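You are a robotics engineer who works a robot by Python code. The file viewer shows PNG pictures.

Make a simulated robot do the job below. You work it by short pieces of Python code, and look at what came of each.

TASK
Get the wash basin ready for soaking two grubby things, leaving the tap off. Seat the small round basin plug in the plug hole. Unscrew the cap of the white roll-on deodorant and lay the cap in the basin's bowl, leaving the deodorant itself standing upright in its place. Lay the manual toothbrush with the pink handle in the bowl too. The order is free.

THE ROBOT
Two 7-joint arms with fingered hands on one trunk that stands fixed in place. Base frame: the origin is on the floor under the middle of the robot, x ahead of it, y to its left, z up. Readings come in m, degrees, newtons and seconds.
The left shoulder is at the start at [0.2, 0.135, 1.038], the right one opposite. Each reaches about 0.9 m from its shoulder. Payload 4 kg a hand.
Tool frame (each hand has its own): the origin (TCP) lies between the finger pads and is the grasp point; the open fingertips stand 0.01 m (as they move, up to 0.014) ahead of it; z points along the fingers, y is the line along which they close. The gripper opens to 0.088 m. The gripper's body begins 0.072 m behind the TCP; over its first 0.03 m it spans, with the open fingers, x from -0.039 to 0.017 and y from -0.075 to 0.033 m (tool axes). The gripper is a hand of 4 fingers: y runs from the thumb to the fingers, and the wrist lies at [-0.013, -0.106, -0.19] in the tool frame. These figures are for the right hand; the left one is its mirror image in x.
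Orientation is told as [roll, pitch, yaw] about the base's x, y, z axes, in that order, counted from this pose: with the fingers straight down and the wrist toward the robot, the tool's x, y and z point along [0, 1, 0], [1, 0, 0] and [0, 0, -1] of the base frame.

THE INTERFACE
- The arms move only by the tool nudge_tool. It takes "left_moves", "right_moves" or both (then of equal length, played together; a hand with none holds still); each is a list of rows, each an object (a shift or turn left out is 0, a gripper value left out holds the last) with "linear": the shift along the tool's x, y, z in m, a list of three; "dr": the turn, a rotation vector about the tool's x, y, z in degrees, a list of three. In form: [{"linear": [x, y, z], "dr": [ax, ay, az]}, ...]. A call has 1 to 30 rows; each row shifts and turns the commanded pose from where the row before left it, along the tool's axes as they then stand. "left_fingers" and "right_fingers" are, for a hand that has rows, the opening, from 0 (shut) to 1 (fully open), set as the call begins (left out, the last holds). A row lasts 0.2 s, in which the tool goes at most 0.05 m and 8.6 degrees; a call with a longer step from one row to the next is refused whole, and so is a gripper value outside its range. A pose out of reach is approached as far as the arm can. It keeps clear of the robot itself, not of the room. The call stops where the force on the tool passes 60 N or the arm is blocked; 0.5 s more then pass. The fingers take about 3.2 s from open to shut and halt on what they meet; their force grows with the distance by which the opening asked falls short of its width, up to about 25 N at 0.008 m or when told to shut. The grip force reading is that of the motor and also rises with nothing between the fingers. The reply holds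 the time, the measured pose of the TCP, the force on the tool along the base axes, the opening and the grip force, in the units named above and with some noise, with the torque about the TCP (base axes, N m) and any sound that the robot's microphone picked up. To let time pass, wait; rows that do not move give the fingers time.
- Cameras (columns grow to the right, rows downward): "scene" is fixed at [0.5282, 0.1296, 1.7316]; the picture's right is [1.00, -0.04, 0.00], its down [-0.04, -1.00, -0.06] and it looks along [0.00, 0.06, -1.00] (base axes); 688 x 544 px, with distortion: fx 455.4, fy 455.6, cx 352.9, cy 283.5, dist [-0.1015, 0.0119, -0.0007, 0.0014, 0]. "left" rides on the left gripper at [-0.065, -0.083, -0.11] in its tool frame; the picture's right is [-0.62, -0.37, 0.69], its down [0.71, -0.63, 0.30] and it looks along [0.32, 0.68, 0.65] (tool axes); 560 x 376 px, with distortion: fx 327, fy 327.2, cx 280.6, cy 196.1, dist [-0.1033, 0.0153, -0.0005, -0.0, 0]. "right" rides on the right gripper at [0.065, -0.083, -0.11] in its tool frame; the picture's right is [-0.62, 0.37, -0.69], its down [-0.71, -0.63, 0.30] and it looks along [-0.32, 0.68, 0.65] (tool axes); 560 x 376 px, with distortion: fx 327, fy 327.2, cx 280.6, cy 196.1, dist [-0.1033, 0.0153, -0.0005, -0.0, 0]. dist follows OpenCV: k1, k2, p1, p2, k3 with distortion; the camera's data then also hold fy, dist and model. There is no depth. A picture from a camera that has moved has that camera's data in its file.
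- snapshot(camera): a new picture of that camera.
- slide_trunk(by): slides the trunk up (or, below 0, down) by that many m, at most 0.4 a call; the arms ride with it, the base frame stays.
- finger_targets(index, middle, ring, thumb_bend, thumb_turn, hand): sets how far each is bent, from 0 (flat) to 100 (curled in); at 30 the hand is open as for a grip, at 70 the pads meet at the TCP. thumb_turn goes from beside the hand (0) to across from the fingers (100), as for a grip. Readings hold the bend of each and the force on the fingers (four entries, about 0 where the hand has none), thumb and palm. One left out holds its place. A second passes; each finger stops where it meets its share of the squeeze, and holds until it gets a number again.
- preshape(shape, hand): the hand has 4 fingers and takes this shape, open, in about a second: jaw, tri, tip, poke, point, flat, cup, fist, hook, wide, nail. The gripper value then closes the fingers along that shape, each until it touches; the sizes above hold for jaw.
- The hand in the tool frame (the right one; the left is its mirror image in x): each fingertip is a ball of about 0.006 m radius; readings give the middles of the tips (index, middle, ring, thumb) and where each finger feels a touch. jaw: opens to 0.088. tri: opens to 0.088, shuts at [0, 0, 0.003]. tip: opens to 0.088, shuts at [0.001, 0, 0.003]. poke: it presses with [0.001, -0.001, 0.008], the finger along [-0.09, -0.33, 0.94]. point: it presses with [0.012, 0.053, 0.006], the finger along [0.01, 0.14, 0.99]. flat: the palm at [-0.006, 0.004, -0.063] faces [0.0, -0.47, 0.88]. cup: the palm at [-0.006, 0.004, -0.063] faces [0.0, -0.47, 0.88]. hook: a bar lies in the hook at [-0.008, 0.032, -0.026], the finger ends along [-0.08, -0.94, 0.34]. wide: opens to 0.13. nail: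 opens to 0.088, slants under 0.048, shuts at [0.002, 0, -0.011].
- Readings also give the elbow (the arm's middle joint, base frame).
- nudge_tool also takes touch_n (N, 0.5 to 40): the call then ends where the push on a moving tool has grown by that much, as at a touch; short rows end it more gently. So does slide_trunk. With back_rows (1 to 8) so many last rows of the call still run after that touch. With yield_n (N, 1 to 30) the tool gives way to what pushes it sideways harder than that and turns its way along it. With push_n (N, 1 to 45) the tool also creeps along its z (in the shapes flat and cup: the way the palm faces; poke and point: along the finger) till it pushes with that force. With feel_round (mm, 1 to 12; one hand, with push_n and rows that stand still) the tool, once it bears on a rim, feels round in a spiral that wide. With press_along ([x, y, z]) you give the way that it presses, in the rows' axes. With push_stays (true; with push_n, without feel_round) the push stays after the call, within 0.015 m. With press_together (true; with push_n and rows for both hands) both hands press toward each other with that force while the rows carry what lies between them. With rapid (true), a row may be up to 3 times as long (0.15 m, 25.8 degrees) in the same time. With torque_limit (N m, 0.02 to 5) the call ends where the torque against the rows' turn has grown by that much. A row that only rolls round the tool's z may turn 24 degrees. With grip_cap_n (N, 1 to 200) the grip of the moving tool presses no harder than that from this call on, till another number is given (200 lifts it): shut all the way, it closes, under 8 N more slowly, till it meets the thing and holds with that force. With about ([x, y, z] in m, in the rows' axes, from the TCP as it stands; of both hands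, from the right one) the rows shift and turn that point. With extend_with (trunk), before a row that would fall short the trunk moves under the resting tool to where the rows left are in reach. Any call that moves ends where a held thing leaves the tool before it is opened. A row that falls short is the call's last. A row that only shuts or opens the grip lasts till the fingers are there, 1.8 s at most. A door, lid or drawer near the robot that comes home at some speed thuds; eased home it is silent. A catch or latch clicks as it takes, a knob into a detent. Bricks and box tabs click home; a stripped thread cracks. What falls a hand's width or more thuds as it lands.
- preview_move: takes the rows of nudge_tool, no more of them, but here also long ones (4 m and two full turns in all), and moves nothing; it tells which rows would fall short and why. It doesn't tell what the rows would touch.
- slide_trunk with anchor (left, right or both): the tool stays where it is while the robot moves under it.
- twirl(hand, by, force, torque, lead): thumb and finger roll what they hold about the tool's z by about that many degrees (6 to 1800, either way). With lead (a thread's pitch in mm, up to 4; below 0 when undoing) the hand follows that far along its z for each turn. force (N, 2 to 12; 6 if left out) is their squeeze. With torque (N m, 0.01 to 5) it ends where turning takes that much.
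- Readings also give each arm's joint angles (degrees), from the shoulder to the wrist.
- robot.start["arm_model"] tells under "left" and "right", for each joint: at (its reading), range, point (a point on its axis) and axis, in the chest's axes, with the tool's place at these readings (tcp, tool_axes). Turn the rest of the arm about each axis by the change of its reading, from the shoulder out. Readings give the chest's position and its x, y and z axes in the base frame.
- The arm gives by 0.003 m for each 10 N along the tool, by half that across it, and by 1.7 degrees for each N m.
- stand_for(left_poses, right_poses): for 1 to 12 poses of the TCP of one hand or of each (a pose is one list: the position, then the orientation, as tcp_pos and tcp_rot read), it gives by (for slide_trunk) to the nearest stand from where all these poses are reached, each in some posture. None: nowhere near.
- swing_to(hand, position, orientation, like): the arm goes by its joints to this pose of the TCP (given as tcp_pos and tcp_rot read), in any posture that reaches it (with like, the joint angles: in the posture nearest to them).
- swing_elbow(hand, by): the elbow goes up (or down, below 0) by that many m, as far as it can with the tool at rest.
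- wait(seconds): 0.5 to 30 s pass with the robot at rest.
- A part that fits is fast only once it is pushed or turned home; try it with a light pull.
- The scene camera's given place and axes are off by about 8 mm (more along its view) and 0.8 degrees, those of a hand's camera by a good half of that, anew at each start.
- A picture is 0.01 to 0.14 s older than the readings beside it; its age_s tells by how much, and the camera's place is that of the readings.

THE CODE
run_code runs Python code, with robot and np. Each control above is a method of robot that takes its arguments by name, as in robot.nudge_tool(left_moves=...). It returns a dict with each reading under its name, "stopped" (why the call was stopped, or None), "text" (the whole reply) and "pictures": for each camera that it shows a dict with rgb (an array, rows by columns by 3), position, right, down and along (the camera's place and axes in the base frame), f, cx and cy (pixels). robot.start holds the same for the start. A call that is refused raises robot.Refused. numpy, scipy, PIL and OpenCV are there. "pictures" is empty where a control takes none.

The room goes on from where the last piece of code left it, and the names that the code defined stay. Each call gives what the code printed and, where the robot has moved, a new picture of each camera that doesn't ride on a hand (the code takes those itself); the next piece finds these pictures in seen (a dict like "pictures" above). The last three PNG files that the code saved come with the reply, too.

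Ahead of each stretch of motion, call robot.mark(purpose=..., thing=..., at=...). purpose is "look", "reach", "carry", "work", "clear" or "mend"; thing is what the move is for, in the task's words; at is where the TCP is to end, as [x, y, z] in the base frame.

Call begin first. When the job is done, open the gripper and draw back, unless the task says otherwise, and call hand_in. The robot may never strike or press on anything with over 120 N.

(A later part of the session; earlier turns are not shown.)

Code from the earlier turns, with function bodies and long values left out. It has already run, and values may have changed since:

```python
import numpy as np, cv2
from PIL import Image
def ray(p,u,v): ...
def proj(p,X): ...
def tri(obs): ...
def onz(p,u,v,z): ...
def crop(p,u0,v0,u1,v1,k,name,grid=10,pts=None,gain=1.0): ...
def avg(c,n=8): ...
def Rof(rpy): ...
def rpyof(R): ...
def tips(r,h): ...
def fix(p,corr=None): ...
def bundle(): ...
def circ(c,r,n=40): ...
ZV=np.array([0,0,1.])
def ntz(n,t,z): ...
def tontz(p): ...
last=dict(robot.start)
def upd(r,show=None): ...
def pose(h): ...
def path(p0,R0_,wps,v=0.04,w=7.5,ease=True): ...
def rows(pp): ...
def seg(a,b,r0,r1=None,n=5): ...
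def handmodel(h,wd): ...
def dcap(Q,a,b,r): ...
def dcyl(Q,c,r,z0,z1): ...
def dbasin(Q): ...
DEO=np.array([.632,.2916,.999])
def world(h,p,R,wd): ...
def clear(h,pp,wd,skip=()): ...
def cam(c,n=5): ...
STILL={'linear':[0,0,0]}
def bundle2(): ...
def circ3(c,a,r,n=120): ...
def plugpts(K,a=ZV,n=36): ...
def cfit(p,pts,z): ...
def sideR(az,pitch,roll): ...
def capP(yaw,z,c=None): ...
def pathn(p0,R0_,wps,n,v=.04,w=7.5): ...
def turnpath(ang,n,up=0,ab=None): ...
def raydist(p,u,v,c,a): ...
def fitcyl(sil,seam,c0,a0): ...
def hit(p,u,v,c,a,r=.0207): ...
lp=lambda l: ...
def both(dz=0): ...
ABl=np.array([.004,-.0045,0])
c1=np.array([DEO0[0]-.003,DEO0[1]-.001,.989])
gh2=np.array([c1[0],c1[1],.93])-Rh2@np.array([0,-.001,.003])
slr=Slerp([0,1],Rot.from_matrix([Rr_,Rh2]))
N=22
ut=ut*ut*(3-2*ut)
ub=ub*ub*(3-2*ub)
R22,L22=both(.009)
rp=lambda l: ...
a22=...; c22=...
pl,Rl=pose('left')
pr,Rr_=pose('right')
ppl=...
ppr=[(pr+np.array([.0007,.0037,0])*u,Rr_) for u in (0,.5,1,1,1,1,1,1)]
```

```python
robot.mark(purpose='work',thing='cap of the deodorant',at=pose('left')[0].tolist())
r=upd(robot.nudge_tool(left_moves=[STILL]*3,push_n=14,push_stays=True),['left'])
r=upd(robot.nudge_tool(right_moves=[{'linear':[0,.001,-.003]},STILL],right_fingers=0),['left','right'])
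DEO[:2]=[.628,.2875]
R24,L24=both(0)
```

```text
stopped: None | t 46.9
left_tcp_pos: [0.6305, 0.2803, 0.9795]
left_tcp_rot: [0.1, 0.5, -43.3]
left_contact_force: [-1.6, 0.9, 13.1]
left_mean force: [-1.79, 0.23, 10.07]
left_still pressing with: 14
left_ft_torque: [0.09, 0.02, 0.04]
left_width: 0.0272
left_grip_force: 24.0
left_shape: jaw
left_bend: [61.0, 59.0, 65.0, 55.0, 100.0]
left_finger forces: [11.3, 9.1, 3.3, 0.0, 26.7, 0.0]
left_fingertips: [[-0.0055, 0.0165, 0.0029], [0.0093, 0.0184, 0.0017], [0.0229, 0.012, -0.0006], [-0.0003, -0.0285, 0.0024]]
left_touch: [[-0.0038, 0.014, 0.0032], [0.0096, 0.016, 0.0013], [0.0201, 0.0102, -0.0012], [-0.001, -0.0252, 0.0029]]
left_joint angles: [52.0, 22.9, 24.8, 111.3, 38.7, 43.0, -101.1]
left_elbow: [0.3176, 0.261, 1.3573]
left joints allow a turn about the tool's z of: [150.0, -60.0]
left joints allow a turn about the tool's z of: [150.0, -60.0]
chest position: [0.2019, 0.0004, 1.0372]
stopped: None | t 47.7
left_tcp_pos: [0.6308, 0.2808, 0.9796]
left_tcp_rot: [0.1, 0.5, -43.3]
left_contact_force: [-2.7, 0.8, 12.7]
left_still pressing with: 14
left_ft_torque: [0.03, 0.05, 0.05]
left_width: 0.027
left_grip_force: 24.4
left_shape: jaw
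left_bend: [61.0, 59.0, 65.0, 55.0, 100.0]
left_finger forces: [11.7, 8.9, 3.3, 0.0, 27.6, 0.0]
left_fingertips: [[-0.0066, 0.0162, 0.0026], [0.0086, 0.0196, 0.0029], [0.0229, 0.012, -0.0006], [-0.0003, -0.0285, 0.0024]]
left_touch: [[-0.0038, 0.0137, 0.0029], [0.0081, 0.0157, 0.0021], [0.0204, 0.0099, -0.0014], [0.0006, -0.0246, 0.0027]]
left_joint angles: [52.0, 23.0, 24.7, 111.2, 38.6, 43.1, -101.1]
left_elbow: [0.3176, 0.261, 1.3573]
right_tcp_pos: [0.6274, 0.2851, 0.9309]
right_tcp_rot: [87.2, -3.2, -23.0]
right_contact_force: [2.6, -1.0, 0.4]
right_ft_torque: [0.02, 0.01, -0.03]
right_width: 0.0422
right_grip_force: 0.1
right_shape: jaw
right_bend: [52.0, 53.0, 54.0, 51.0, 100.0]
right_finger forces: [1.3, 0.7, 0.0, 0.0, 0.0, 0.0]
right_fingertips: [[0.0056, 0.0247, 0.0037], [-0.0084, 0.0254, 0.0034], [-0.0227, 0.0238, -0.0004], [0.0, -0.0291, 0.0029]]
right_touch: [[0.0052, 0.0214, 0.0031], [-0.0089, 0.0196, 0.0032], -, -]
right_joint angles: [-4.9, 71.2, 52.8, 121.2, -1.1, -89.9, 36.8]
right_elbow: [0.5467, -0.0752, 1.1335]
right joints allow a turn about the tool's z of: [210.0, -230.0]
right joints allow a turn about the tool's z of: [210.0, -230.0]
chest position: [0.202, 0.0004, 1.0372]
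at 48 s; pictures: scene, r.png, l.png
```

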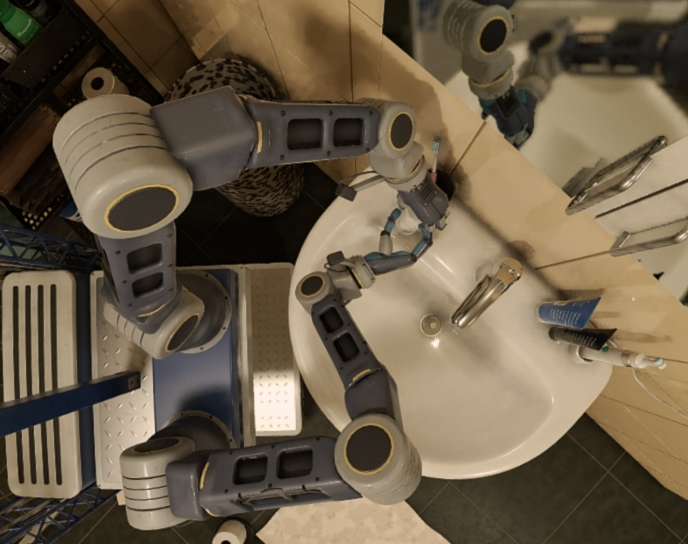

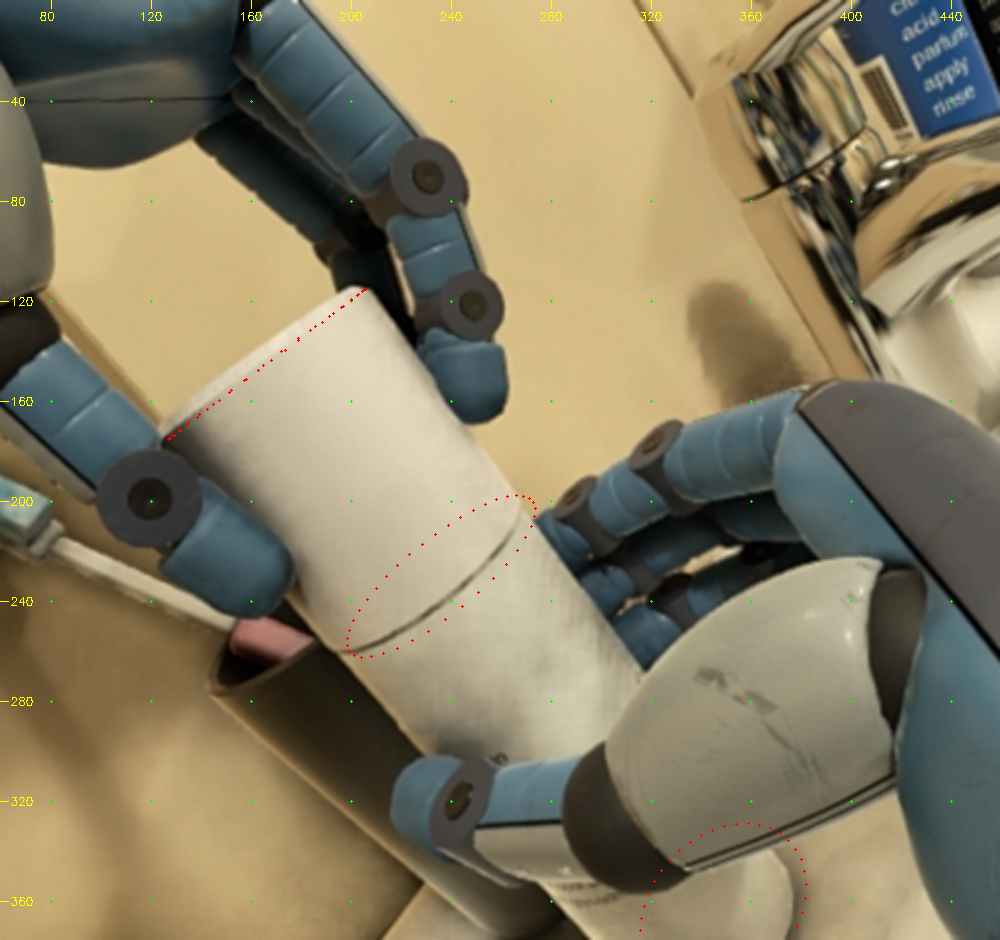

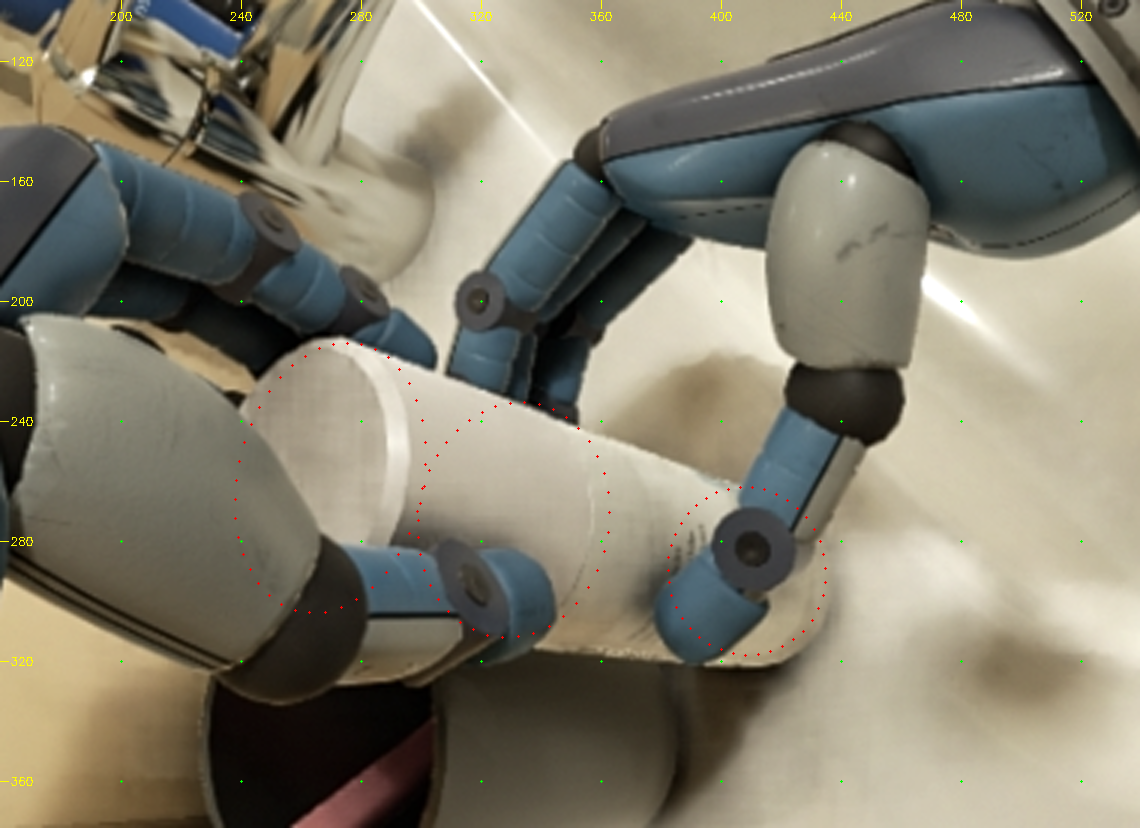

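```python
r=upd(robot.wait(seconds=.5),['right'])
print(last['left_contact_force'])
if last['right_finger forces'][4]>20:
    R24=cam('right',3)
    AB=[.0035,-.005,0]
    r=upd(robot.nudge_tool(left_moves=[{'dr':[0,0,-4]}]*4,about=AB,push_n=14,push_stays=True),['left','right'])
    R25,L25=both(0)
    im=np.hstack([cv2.resize(np.clip(q['rgb'][250:376,210:380]*1.3,0,255).astype(np.uint8),None,fx=4,fy=4,interpolation=cv2.INTER_CUBIC) for q in (R24,R25)]);Image.fromarray(im).save('s.png')
```

```text
stopped: None | t 48.3
right_tcp_pos: [0.6271, 0.2852, 0.931]
right_tcp_rot: [87.0, -3.2, -22.8]
right_contact_force: [1.6, -1.2, -0.5]
right_mean force: [1.61, -1.13, 0.58]
right_ft_torque: [0.0, -0.06, 0.04]
right_width: 0.0358
right_grip_force: 25.3
right_shape: jaw
right_bend: [53.0, 54.0, 56.0, 54.0, 100.0]
right_finger forces: [7.9, 5.1, 3.3, 0.1, 14.7, 0.0]
right_fingertips: [[0.0056, 0.0247, 0.0037], [-0.0098, 0.0236, 0.0033], [-0.0238, 0.0215, -0.0003], [0.0001, -0.0251, 0.0031]]
right_touch: [[0.005, 0.0217, 0.0041], [-0.0098, 0.0201, 0.0036], [-0.023, 0.0186, 0.0007], [0.0, -0.0212, 0.0029]]
right_joint angles: [-4.9, 71.2, 52.8, 121.2, -1.1, -89.9, 36.7]
right_elbow: [0.5467, -0.0752, 1.1335]
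chest position: [0.202, 0.0004, 1.0372]
[-2.1, 1.8, 12.7]
at 48 s; pictures: scene
```

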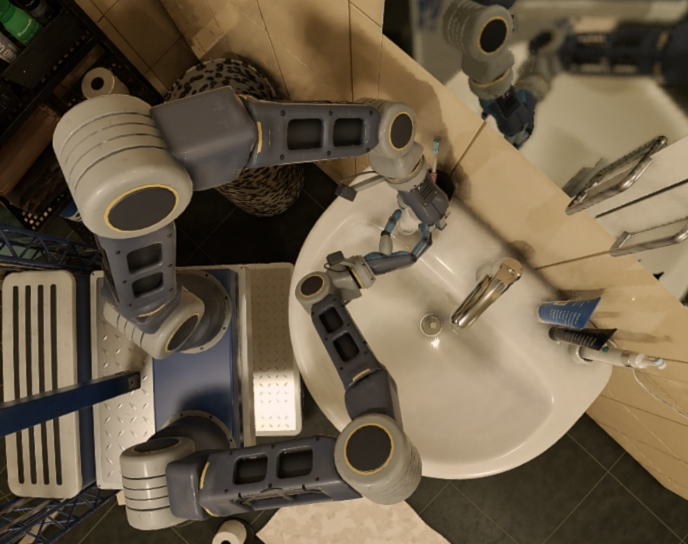

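```python
r=upd(robot.wait(seconds=.7))
print(last['left_contact_force'],last['right_finger forces'])
if last['right_finger forces'][4]>20:
    R24=cam('right',3)
    AB=[.0035,-.005,0]
    r=upd(robot.nudge_tool(left_moves=[{'dr':[0,0,-4]}]*4,about=AB,push_n=14,push_stays=True),['left','right'])
    R25,L25=both(0)
    im=np.hstack([cv2.resize(np.clip(q['rgb'][250:376,210:380]*1.3,0,255).astype(np.uint8),None,fx=4,fy=4,interpolation=cv2.INTER_CUBIC) for q in (R24,R25)]);Image.fromarray(im).save('s.png')
```

```text
stopped: None | t 49.0
chest position: [0.202, 0.0004, 1.0372]
[-2.5, 0.6, 12.9] [13.5, 8.9, 3.9, 0.0, 24.4, 0.0]
stopped: None | t 50.3
left_tcp_pos: [0.6315, 0.2807, 0.98]
left_tcp_rot: [0.3, 0.3, -28.2]
left_contact_force: [-2.7, -1.5, 13.9]
left_still pressing with: 14
left_ft_torque: [0.0, -0.02, -0.28]
left_width: 0.0265
left_grip_force: 24.5
left_shape: jaw
left_bend: [63.0, 59.0, 63.0, 60.0, 100.0]
left_finger forces: [14.4, 9.0, 6.2, 0.0, 25.7, 0.1]
left_fingertips: [[-0.0061, 0.0148, 0.0034], [0.0085, 0.0195, 0.0024], [0.0217, 0.0152, -0.0001], [0.0058, -0.0293, 0.0023]]
left_touch: [[-0.0041, 0.0135, 0.0026], [0.0078, 0.0163, 0.002], [0.02, 0.0115, -0.0006], [0.0061, -0.0256, 0.0017]]
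left_joint angles: [51.2, 19.4, 24.1, 116.7, 45.3, 32.7, -94.2]
left_elbow: [0.3068, 0.2426, 1.3684]
left joints allow a turn about the tool's z of: [170.0, -40.0]
right_tcp_pos: [0.6267, 0.2862, 0.9309]
right_tcp_rot: [87.1, -3.2, -22.3]
right_contact_force: [3.3, 0.8, 0.2]
right_ft_torque: [0.0, -0.09, 0.27]
right_width: 0.0304
right_grip_force: 25.0
right_shape: jaw
right_bend: [53.0, 54.0, 56.0, 55.0, 100.0]
right_finger forces: [12.8, 8.7, 4.5, 0.0, 25.5, 0.0]
right_fingertips: [[0.0052, 0.0232, 0.0032], [-0.0092, 0.0234, 0.0043], [-0.0231, 0.0218, -0.0007], [0.0003, -0.0239, 0.0028]]
right_touch: [[0.0052, 0.021, 0.0041], [-0.0078, 0.0197, 0.0036], [-0.0229, 0.0174, 0.0004], [0.0004, -0.0214, 0.0024]]
right_joint angles: [-4.8, 71.1, 52.7, 121.2, -1.6, -89.4, 36.8]
right_elbow: [0.5467, -0.0752, 1.1335]
left joints allow a turn about the tool's z of: [170.0, -40.0]
chest position: [0.202, 0.0003, 1.0372]
at 50 s; pictures: scene, r.png, l.png, s.png
```

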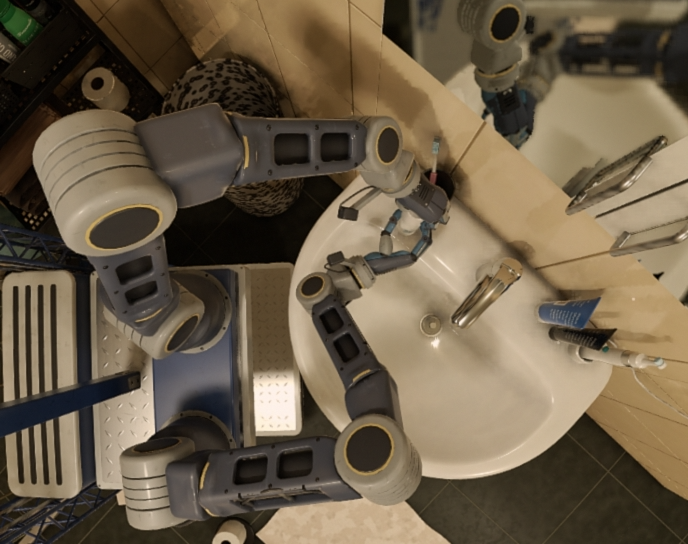

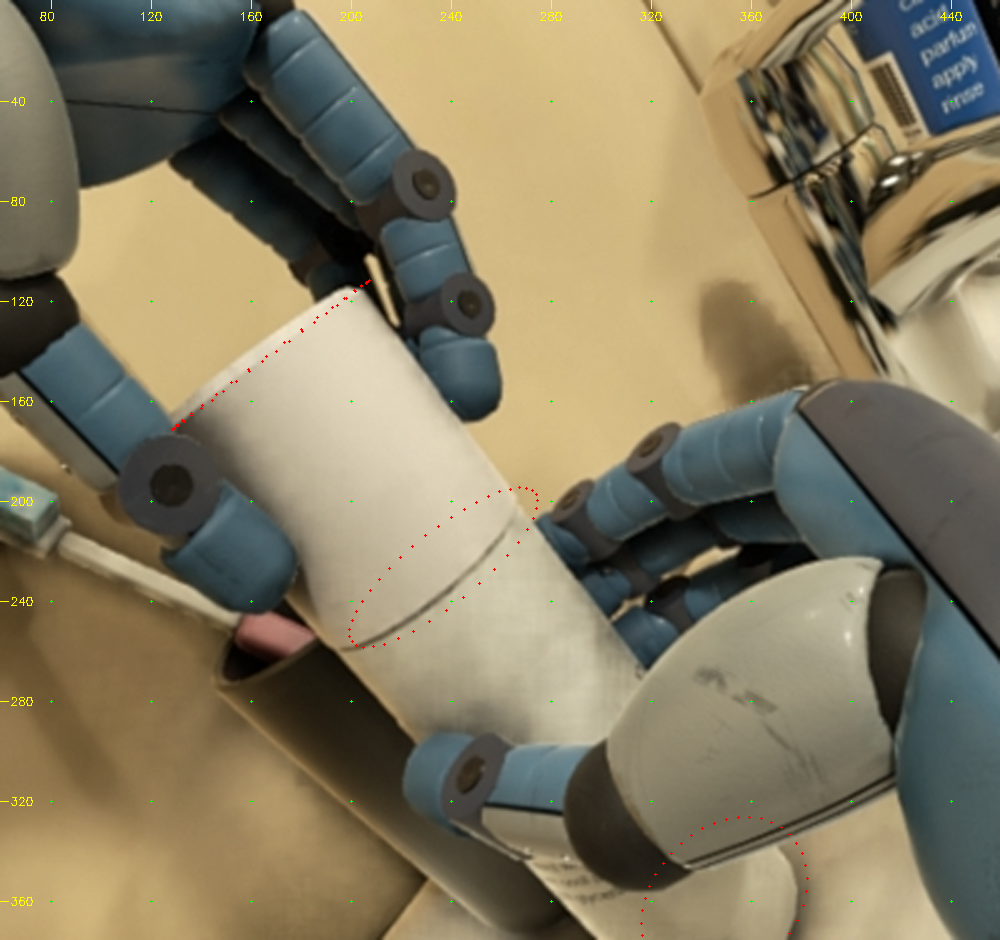

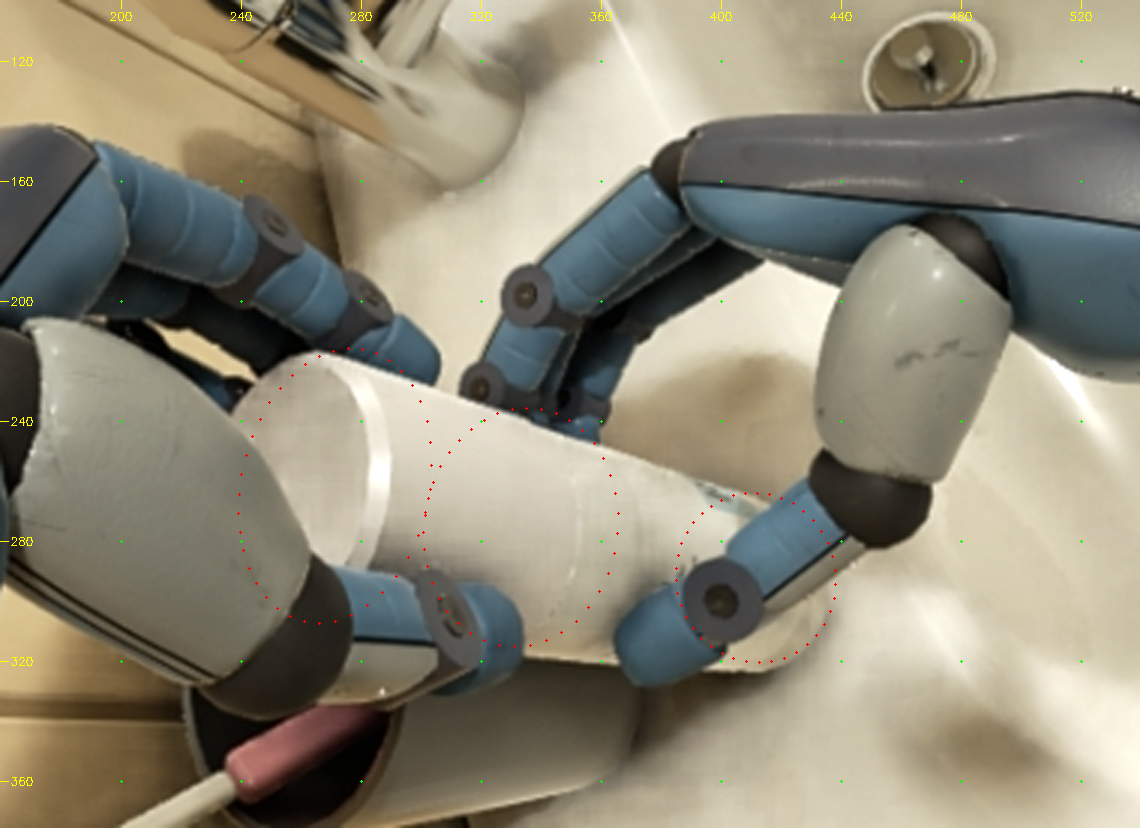

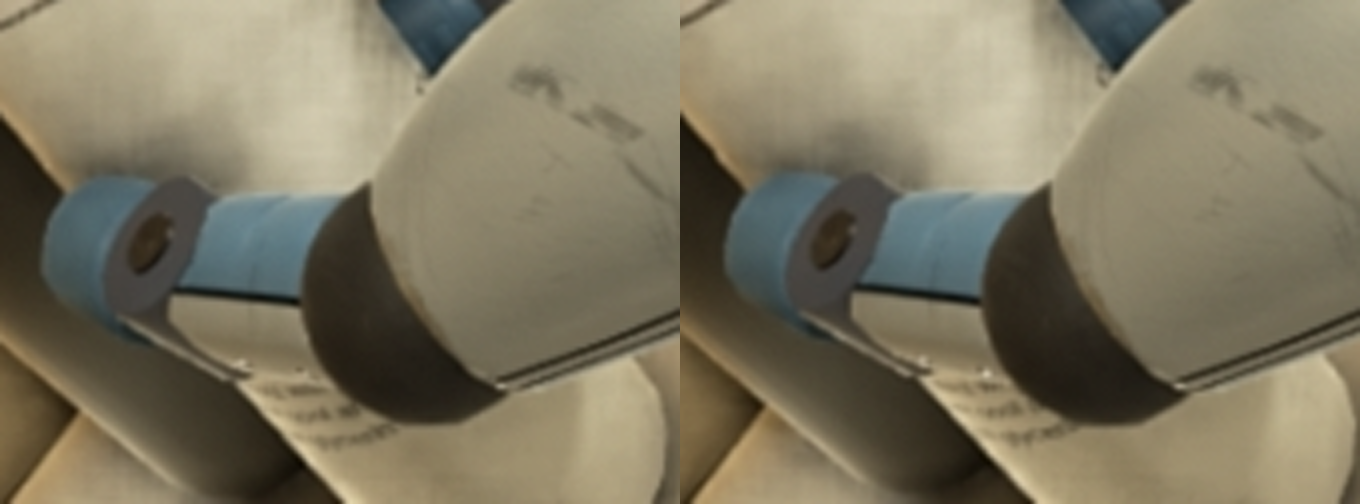

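```python
AB=[.0055,-.0055,0]
r=upd(robot.nudge_tool(left_moves=[{'dr':[0,0,-4]}]*3,about=AB,push_n=14,push_stays=True),['left','right'])
R26,L26=both(0)
im=np.hstack([cv2.resize(np.clip(q['rgb'][250:376,210:380]*1.3,0,255).astype(np.uint8),None,fx=4,fy=4,interpolation=cv2.INTER_CUBIC) for q in (R25,R26)]);Image.fromarray(im).save('s.png')
```

```text
stopped: None | t 51.2
left_tcp_pos: [0.6339, 0.2815, 0.9794]
left_tcp_rot: [0.4, 0.1, -16.9]
left_contact_force: [-1.4, -2.1, 12.5]
left_still pressing with: 14
left_ft_torque: [0.01, 0.0, -0.6]
left_width: 0.0265
left_grip_force: 25.1
left_shape: jaw
left_bend: [63.0, 59.0, 63.0, 60.0, 100.0]
left_finger forces: [18.5, 8.7, 5.2, 0.0, 27.3, 0.1]
left_fingertips: [[-0.0061, 0.0148, 0.0034], [0.0085, 0.0195, 0.0024], [0.0217, 0.0152, -0.0001], [0.0052, -0.0289, 0.0021]]
left_touch: [[-0.0034, 0.0131, 0.0026], [0.0082, 0.016, 0.0029], [0.0202, 0.0119, -0.0013], [0.0051, -0.0269, 0.0026]]
left_joint angles: [49.1, 17.0, 23.1, 120.1, 49.0, 24.7, -87.2]
left_elbow: [0.2999, 0.2288, 1.3729]
left joints allow a turn about the tool's z of: [180.0, -30.0]
right_tcp_pos: [0.6266, 0.286, 0.9309]
right_tcp_rot: [87.1, -3.2, -21.9]
right_contact_force: [2.5, 1.1, -1.1]
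right_ft_torque: [0.0, -0.05, 0.58]
right_width: 0.0307
right_grip_force: 24.7
right_shape: jaw
right_bend: [53.0, 53.0, 55.0, 55.0, 100.0]
right_finger forces: [13.7, 8.8, 4.5, 0.0, 25.5, 0.0]
right_fingertips: [[0.005, 0.0252, 0.004], [-0.0092, 0.024, 0.0035], [-0.0226, 0.0232, 0.001], [-0.0004, -0.0227, 0.0025]]
right_touch: [[0.0057, 0.0216, 0.0037], [-0.0091, 0.0211, 0.0042], [-0.0234, 0.0195, 0.0021], [0.0005, -0.0198, 0.0021]]
right_joint angles: [-4.6, 71.0, 52.6, 121.3, -2.0, -88.9, 37.0]
right_elbow: [0.5435, -0.0753, 1.1337]
left joints allow a turn about the tool's z of: [180.0, -30.0]
chest position: [0.202, 0.0003, 1.0372]
at 51 s; pictures: scene, r.png, l.png, s.png
```

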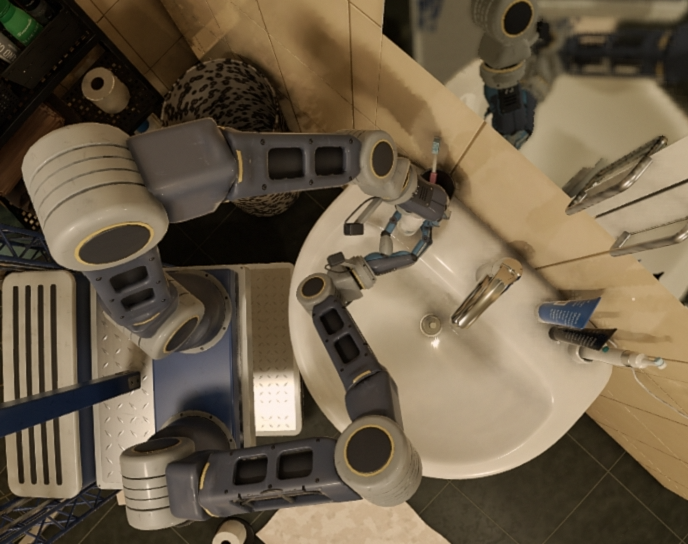

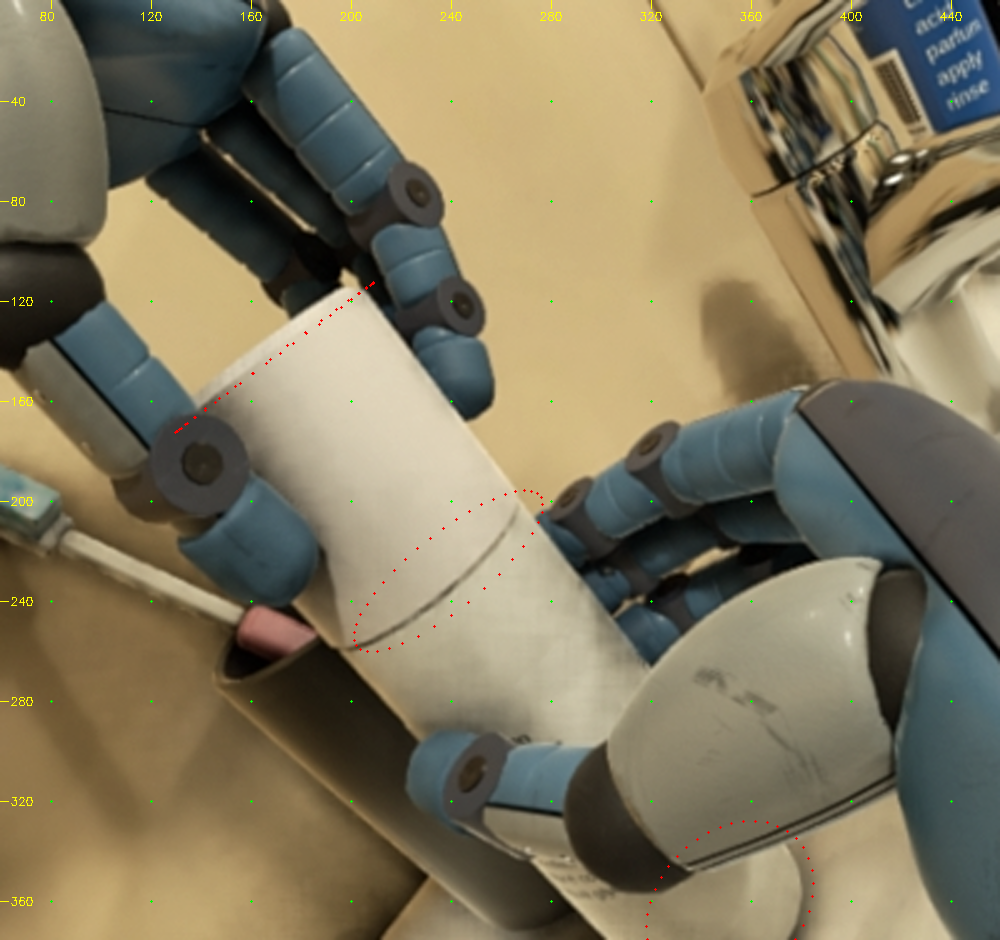

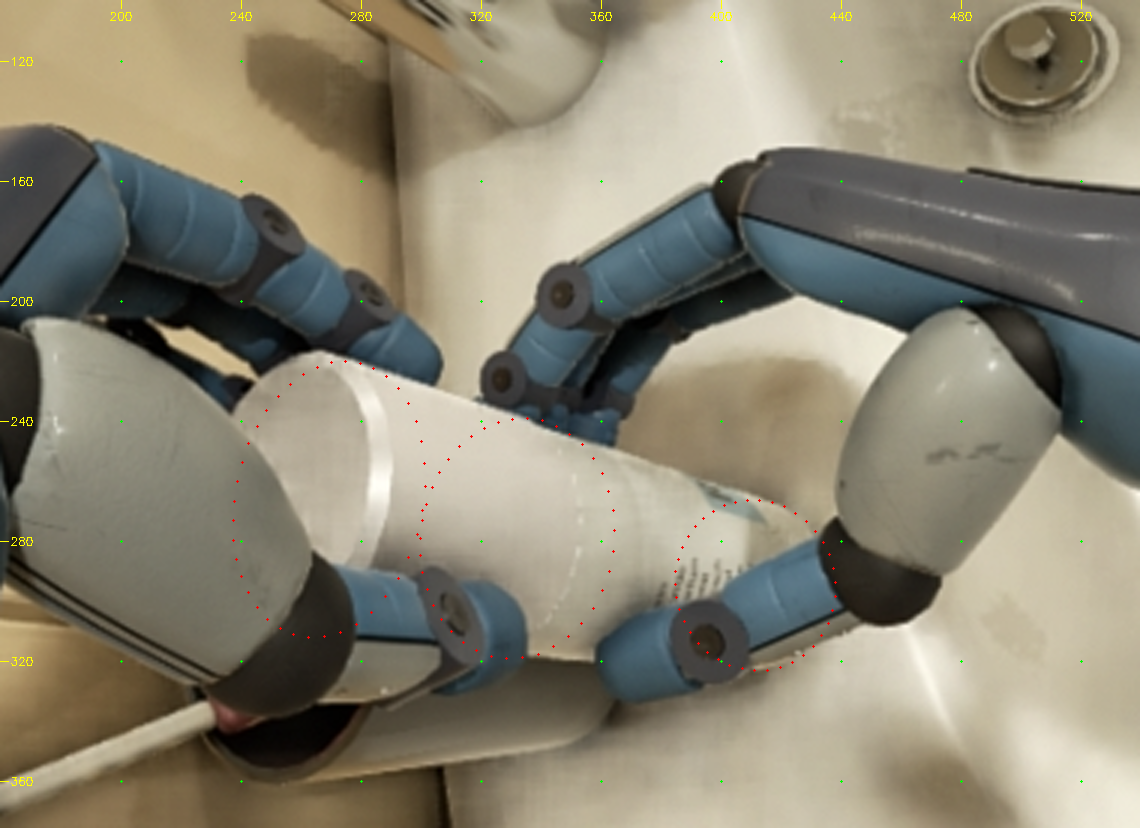

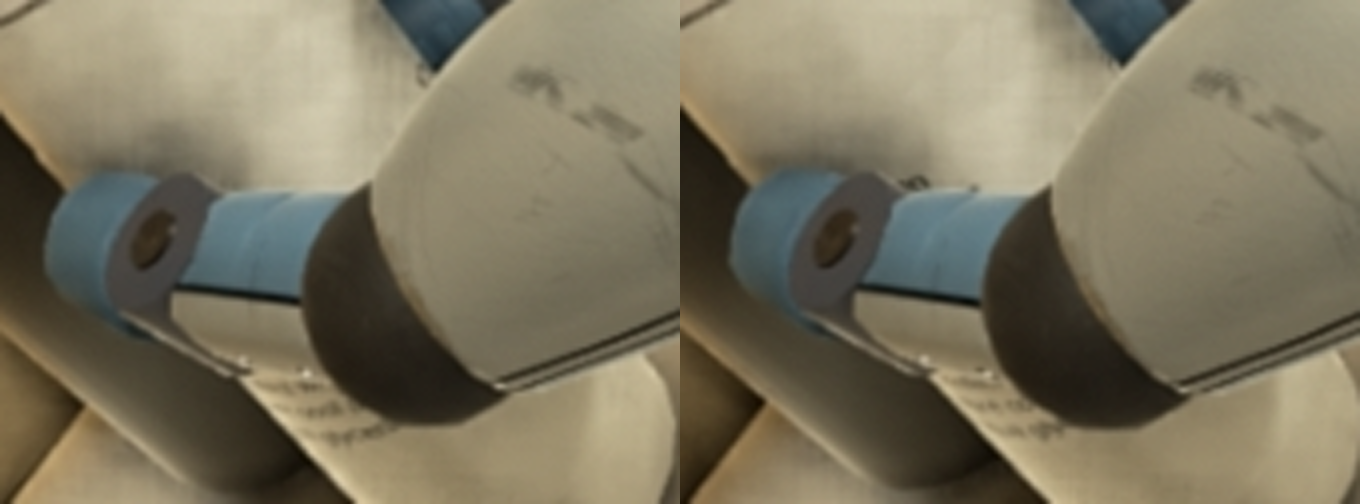

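```python
r=upd(robot.finger_targets(hand='right',middle=85),['left','right'])
```

```text
stopped: None | t 52.4
left_tcp_pos: [0.6339, 0.2838, 0.979]
left_tcp_rot: [0.6, 0.1, -16.4]
left_contact_force: [-0.2, 2.8, 12.9]
left_mean force: [-0.82, 0.25, 11.77]
left_still pressing with: 14
left_ft_torque: [0.01, -0.05, -0.56]
left_width: 0.0264
left_grip_force: 25.1
left_shape: jaw
left_bend: [60.0, 59.0, 65.0, 55.0, 98.0]
left_finger forces: [17.0, 8.4, 3.1, 0.0, 23.6, 0.0]
left_fingertips: [[-0.0051, 0.0166, 0.0029], [0.0084, 0.0187, 0.0028], [0.0226, 0.0135, -0.0029], [-0.0033, -0.0284, 0.0029]]
left_touch: [[-0.003, 0.0148, 0.0025], [0.0092, 0.0162, 0.0034], [0.0203, 0.0119, -0.0015], [-0.0013, -0.0247, 0.0027]]
left_joint angles: [49.3, 17.2, 23.2, 120.0, 49.3, 24.4, -87.6]
left_elbow: [0.3015, 0.232, 1.3718]
right_tcp_pos: [0.6264, 0.284, 0.93]
right_tcp_rot: [87.1, -3.2, -22.1]
right_contact_force: [-2.2, -4.2, -0.2]
right_mean force: [0.14, -2.07, 0.16]
right_ft_torque: [0.0, 0.01, 0.43]
right_width: 0.0327
right_grip_force: 23.6
right_shape: fingers
right_bend: [52.0, 51.0, 55.0, 55.0, 100.0]
right_finger forces: [12.7, 5.6, 3.8, 0.0, 26.0, 0.0]
right_fingertips: [[0.005, 0.0252, 0.004], [-0.0092, 0.0249, 0.0071], [-0.0235, 0.022, 0.0004], [-0.0003, -0.0222, 0.0022]]
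right_touch: [[0.0051, 0.0219, 0.0038], [-0.0095, 0.0208, 0.0067], [-0.0231, 0.0189, 0.0019], [0.0001, -0.0187, 0.0036]]
right_joint angles: [-4.4, 70.9, 52.6, 121.7, -1.9, -89.2, 37.0]
right_elbow: [0.5434, -0.0768, 1.1371]
chest position: [0.2019, 0.0003, 1.0372]
at 52 s; pictures: scene
```

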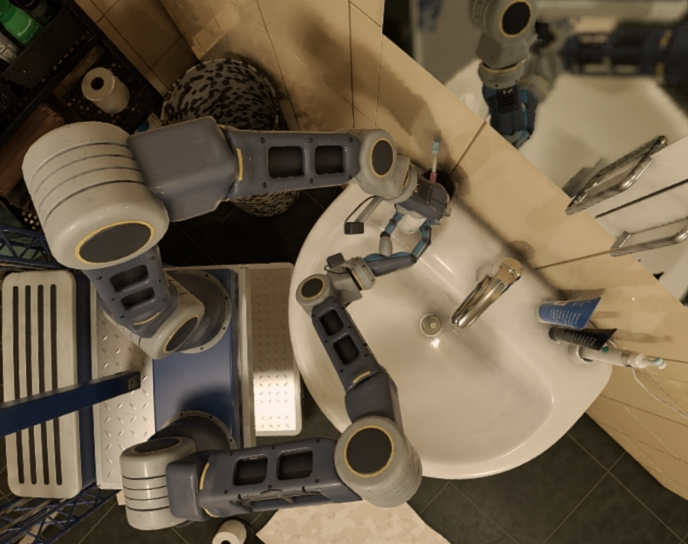

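```python
R27,L27=both(0)
im=np.hstack([cv2.resize(np.clip(q['rgb'][190:376,185:385]*1.3,0,255).astype(np.uint8),None,fx=3.4,fy=3.4,interpolation=cv2.INTER_CUBIC) for q in (R26,R27)]);Image.fromarray(im).save('s.png')
```

```text
at 52 s; pictures: r.png, l.png, s.png
```

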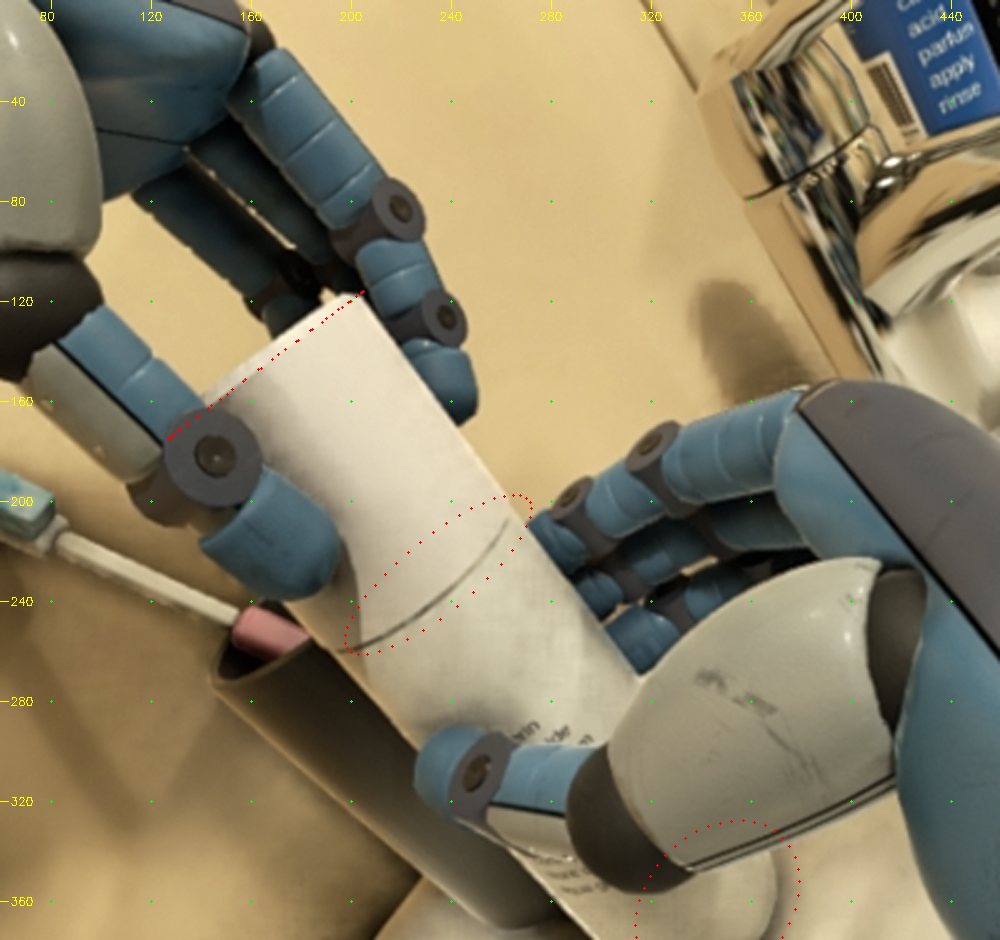

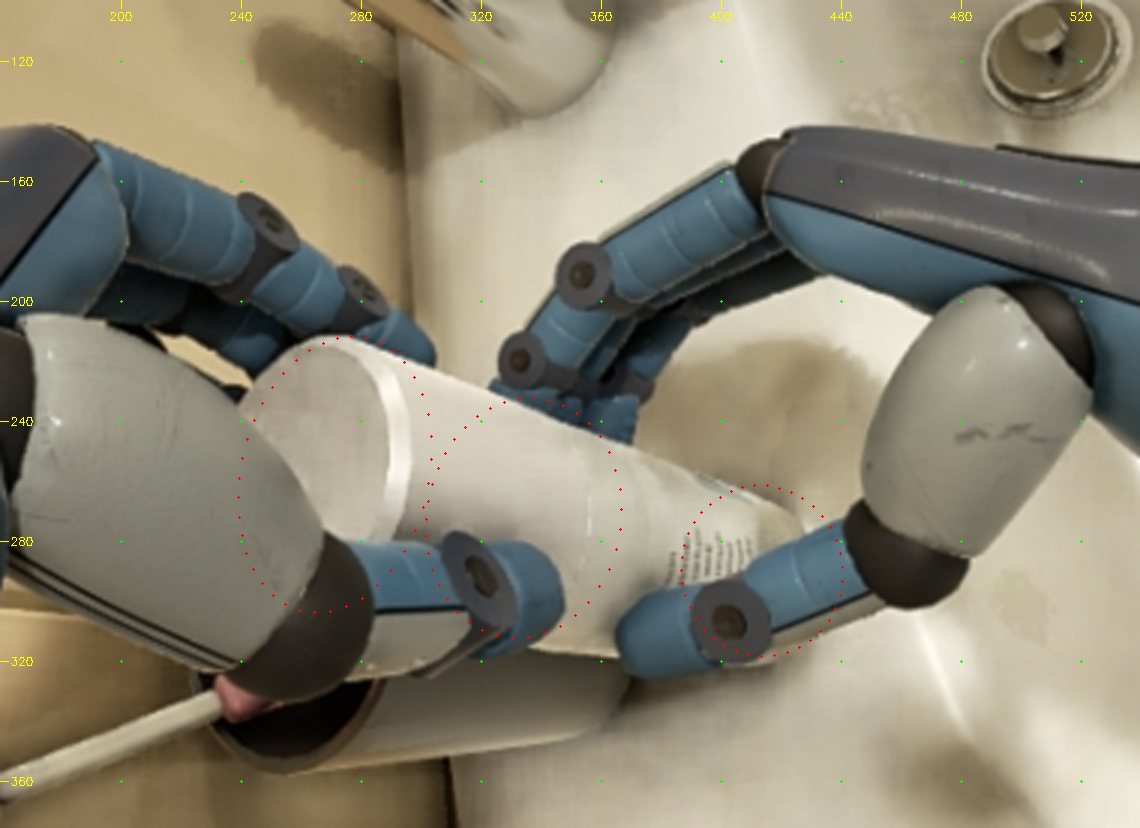

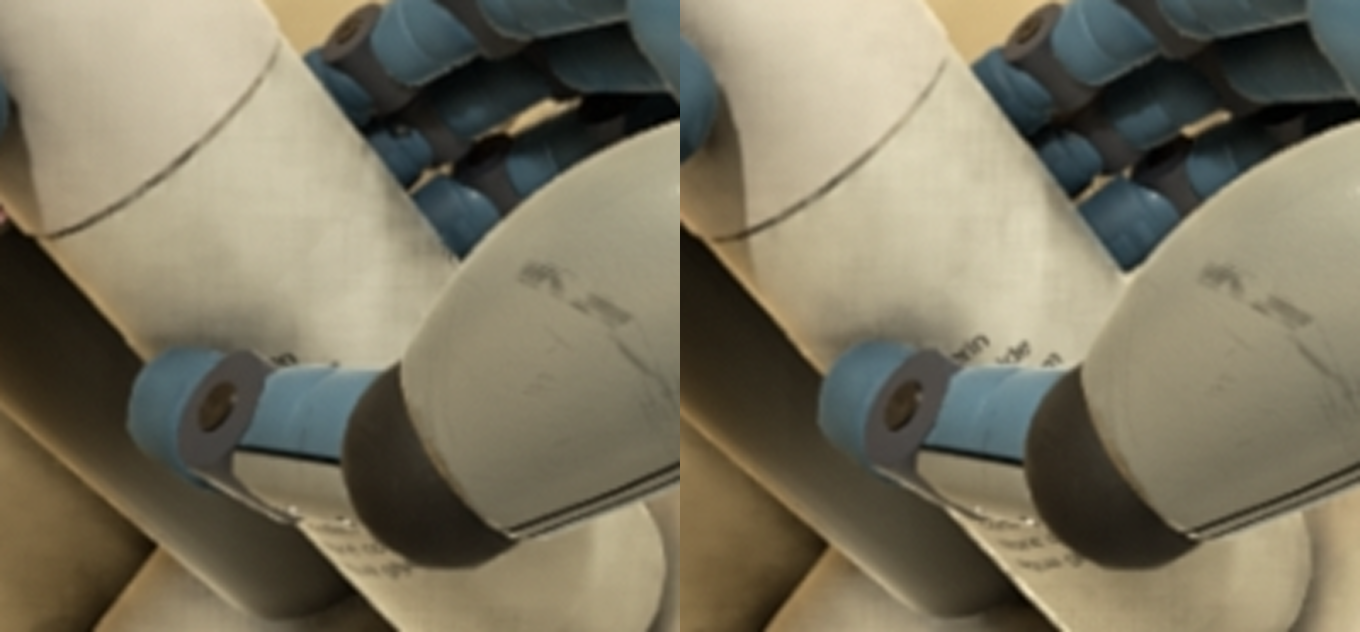

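```python
robot.mark(purpose='mend',thing='white roll-on deodorant',at=[.63,.285,.979])
def ecc(B,hands=('left',)):
    F=np.zeros(3);T=np.zeros(3)
    for h in hands:
        f=np.array(last.get(h+'_mean force') if h+'_mean force' in r else last[h+'_contact_force']);F+=f;T+=np.array(last[h+'_ft_torque'])+np.cross(np.array(last[h+'_tcp_pos'])-B,f)
    print('F',F.round(1),'T',T.round(2),'centre of pressure',(B[:2]+np.array([-T[1],T[0]])/F[2]).round(4))
ppl=[(q[0]+np.array([-.0015,.004,0])*min(1,i/3),q[1]) for i,q in enumerate(turnpath(-30,5,ab=[.003,-.0045,0]))]
r=upd(robot.nudge_tool(left_moves=rows(ppl),right_moves=[STILL]*5,right_fingers=.58),['left'])
r=upd(robot.nudge_tool(left_moves=[STILL]*4,push_n=22,push_stays=True),['left','right'])
r.pop('left_mean force',None);ecc(np.array([.629,.291,.853]))
DEO[:2]=[.629,.291]
R28,L28=both(0)
```

```text
stopped: None | t 54.0
left_tcp_pos: [0.6296, 0.2843, 0.9797]
left_tcp_rot: [0.3, 0.0, -45.4]
left_contact_force: [0.0, -0.8, 12.3]
left_ft_torque: [-0.05, -0.14, 0.05]
left_width: 0.0236
left_grip_force: 25.1
left_shape: jaw
left_bend: [59.0, 59.0, 67.0, 55.0, 97.0]
left_finger forces: [14.5, 11.4, 5.6, 0.1, 27.7, 0.0]
left_fingertips: [[-0.0019, 0.018, 0.0034], [0.0092, 0.0194, 0.0031], [0.0226, 0.0116, -0.0021], [-0.006, -0.0261, 0.0026]]
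left_touch: [[-0.0008, 0.0164, 0.0028], [0.0087, 0.0162, 0.0026], [0.0206, 0.0104, 0.0007], [-0.0048, -0.0228, 0.0032]]
left_joint angles: [53.0, 23.9, 25.2, 110.3, 38.3, 44.5, -103.2]
left_elbow: [0.319, 0.2674, 1.3539]
left joints allow a turn about the tool's z of: [150.0, -60.0]
left joints allow a turn about the tool's z of: [150.0, -60.0]
right joints allow a turn about the tool's z of: [210.0, -230.0]
chest position: [0.202, 0.0004, 1.0372]
stopped: None | t 55.1
left_tcp_pos: [0.6304, 0.2852, 0.9774]
left_tcp_rot: [0.5, 0.2, -45.4]
left_contact_force: [-1.1, 1.0, 21.3]
left_mean force: [-0.73, 0.66, 18.02]
left_still pressing with: 22
left_ft_torque: [0.04, -0.03, -0.01]
left_width: 0.0258
left_grip_force: 24.8
left_shape: jaw
left_bend: [62.0, 59.0, 64.0, 55.0, 100.0]
left_finger forces: [10.8, 10.6, 1.9, 0.1, 25.7, 0.0]
left_fingertips: [[-0.0056, 0.0156, 0.0029], [0.0092, 0.019, 0.0029], [0.0221, 0.0139, -0.0007], [0.0002, -0.0277, 0.0031]]
left_touch: [[-0.0045, 0.0132, 0.0032], [0.0083, 0.0159, 0.0028], [0.0203, 0.0104, -0.0011], [0.0002, -0.0246, 0.0033]]
left_joint angles: [52.8, 24.0, 25.2, 110.3, 38.1, 44.1, -103.2]
left_elbow: [0.321, 0.268, 1.3547]
left joints allow a turn about the tool's z of: [150.0, -60.0]
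right_tcp_pos: [0.6272, 0.2847, 0.9298]
right_tcp_rot: [87.0, -3.1, -22.8]
right_contact_force: [-1.2, 0.2, -0.7]
right_mean force: [-0.09, -0.04, 0.04]
right_ft_torque: [-0.02, -0.04, 0.04]
right_width: 0.0525
right_grip_force: 0.1
right_shape: jaw
right_bend: [47.0, 46.0, 47.0, 45.0, 99.0]
right_finger forces: [0.0, 0.1, 0.1, 0.0, 0.0, 0.0]
right_fingertips: [[0.005, 0.0306, 0.0029], [-0.0095, 0.032, 0.0029], [-0.0232, 0.0314, -0.0003], [-0.0001, -0.0329, 0.0033]]
right_joint angles: [-4.9, 71.2, 52.8, 121.2, -1.1, -89.8, 36.8]
right_elbow: [0.5456, -0.0763, 1.1333]
left joints allow a turn about the tool's z of: [150.0, -60.0]
chest position: [0.2005, -0.0001, 1.0375]
F [-1.1  1.  21.3] T [-0.21 -0.2  -0.01] centre of pressure [0.6382 0.2812]
at 55 s; pictures: scene, r.png, l.png
```

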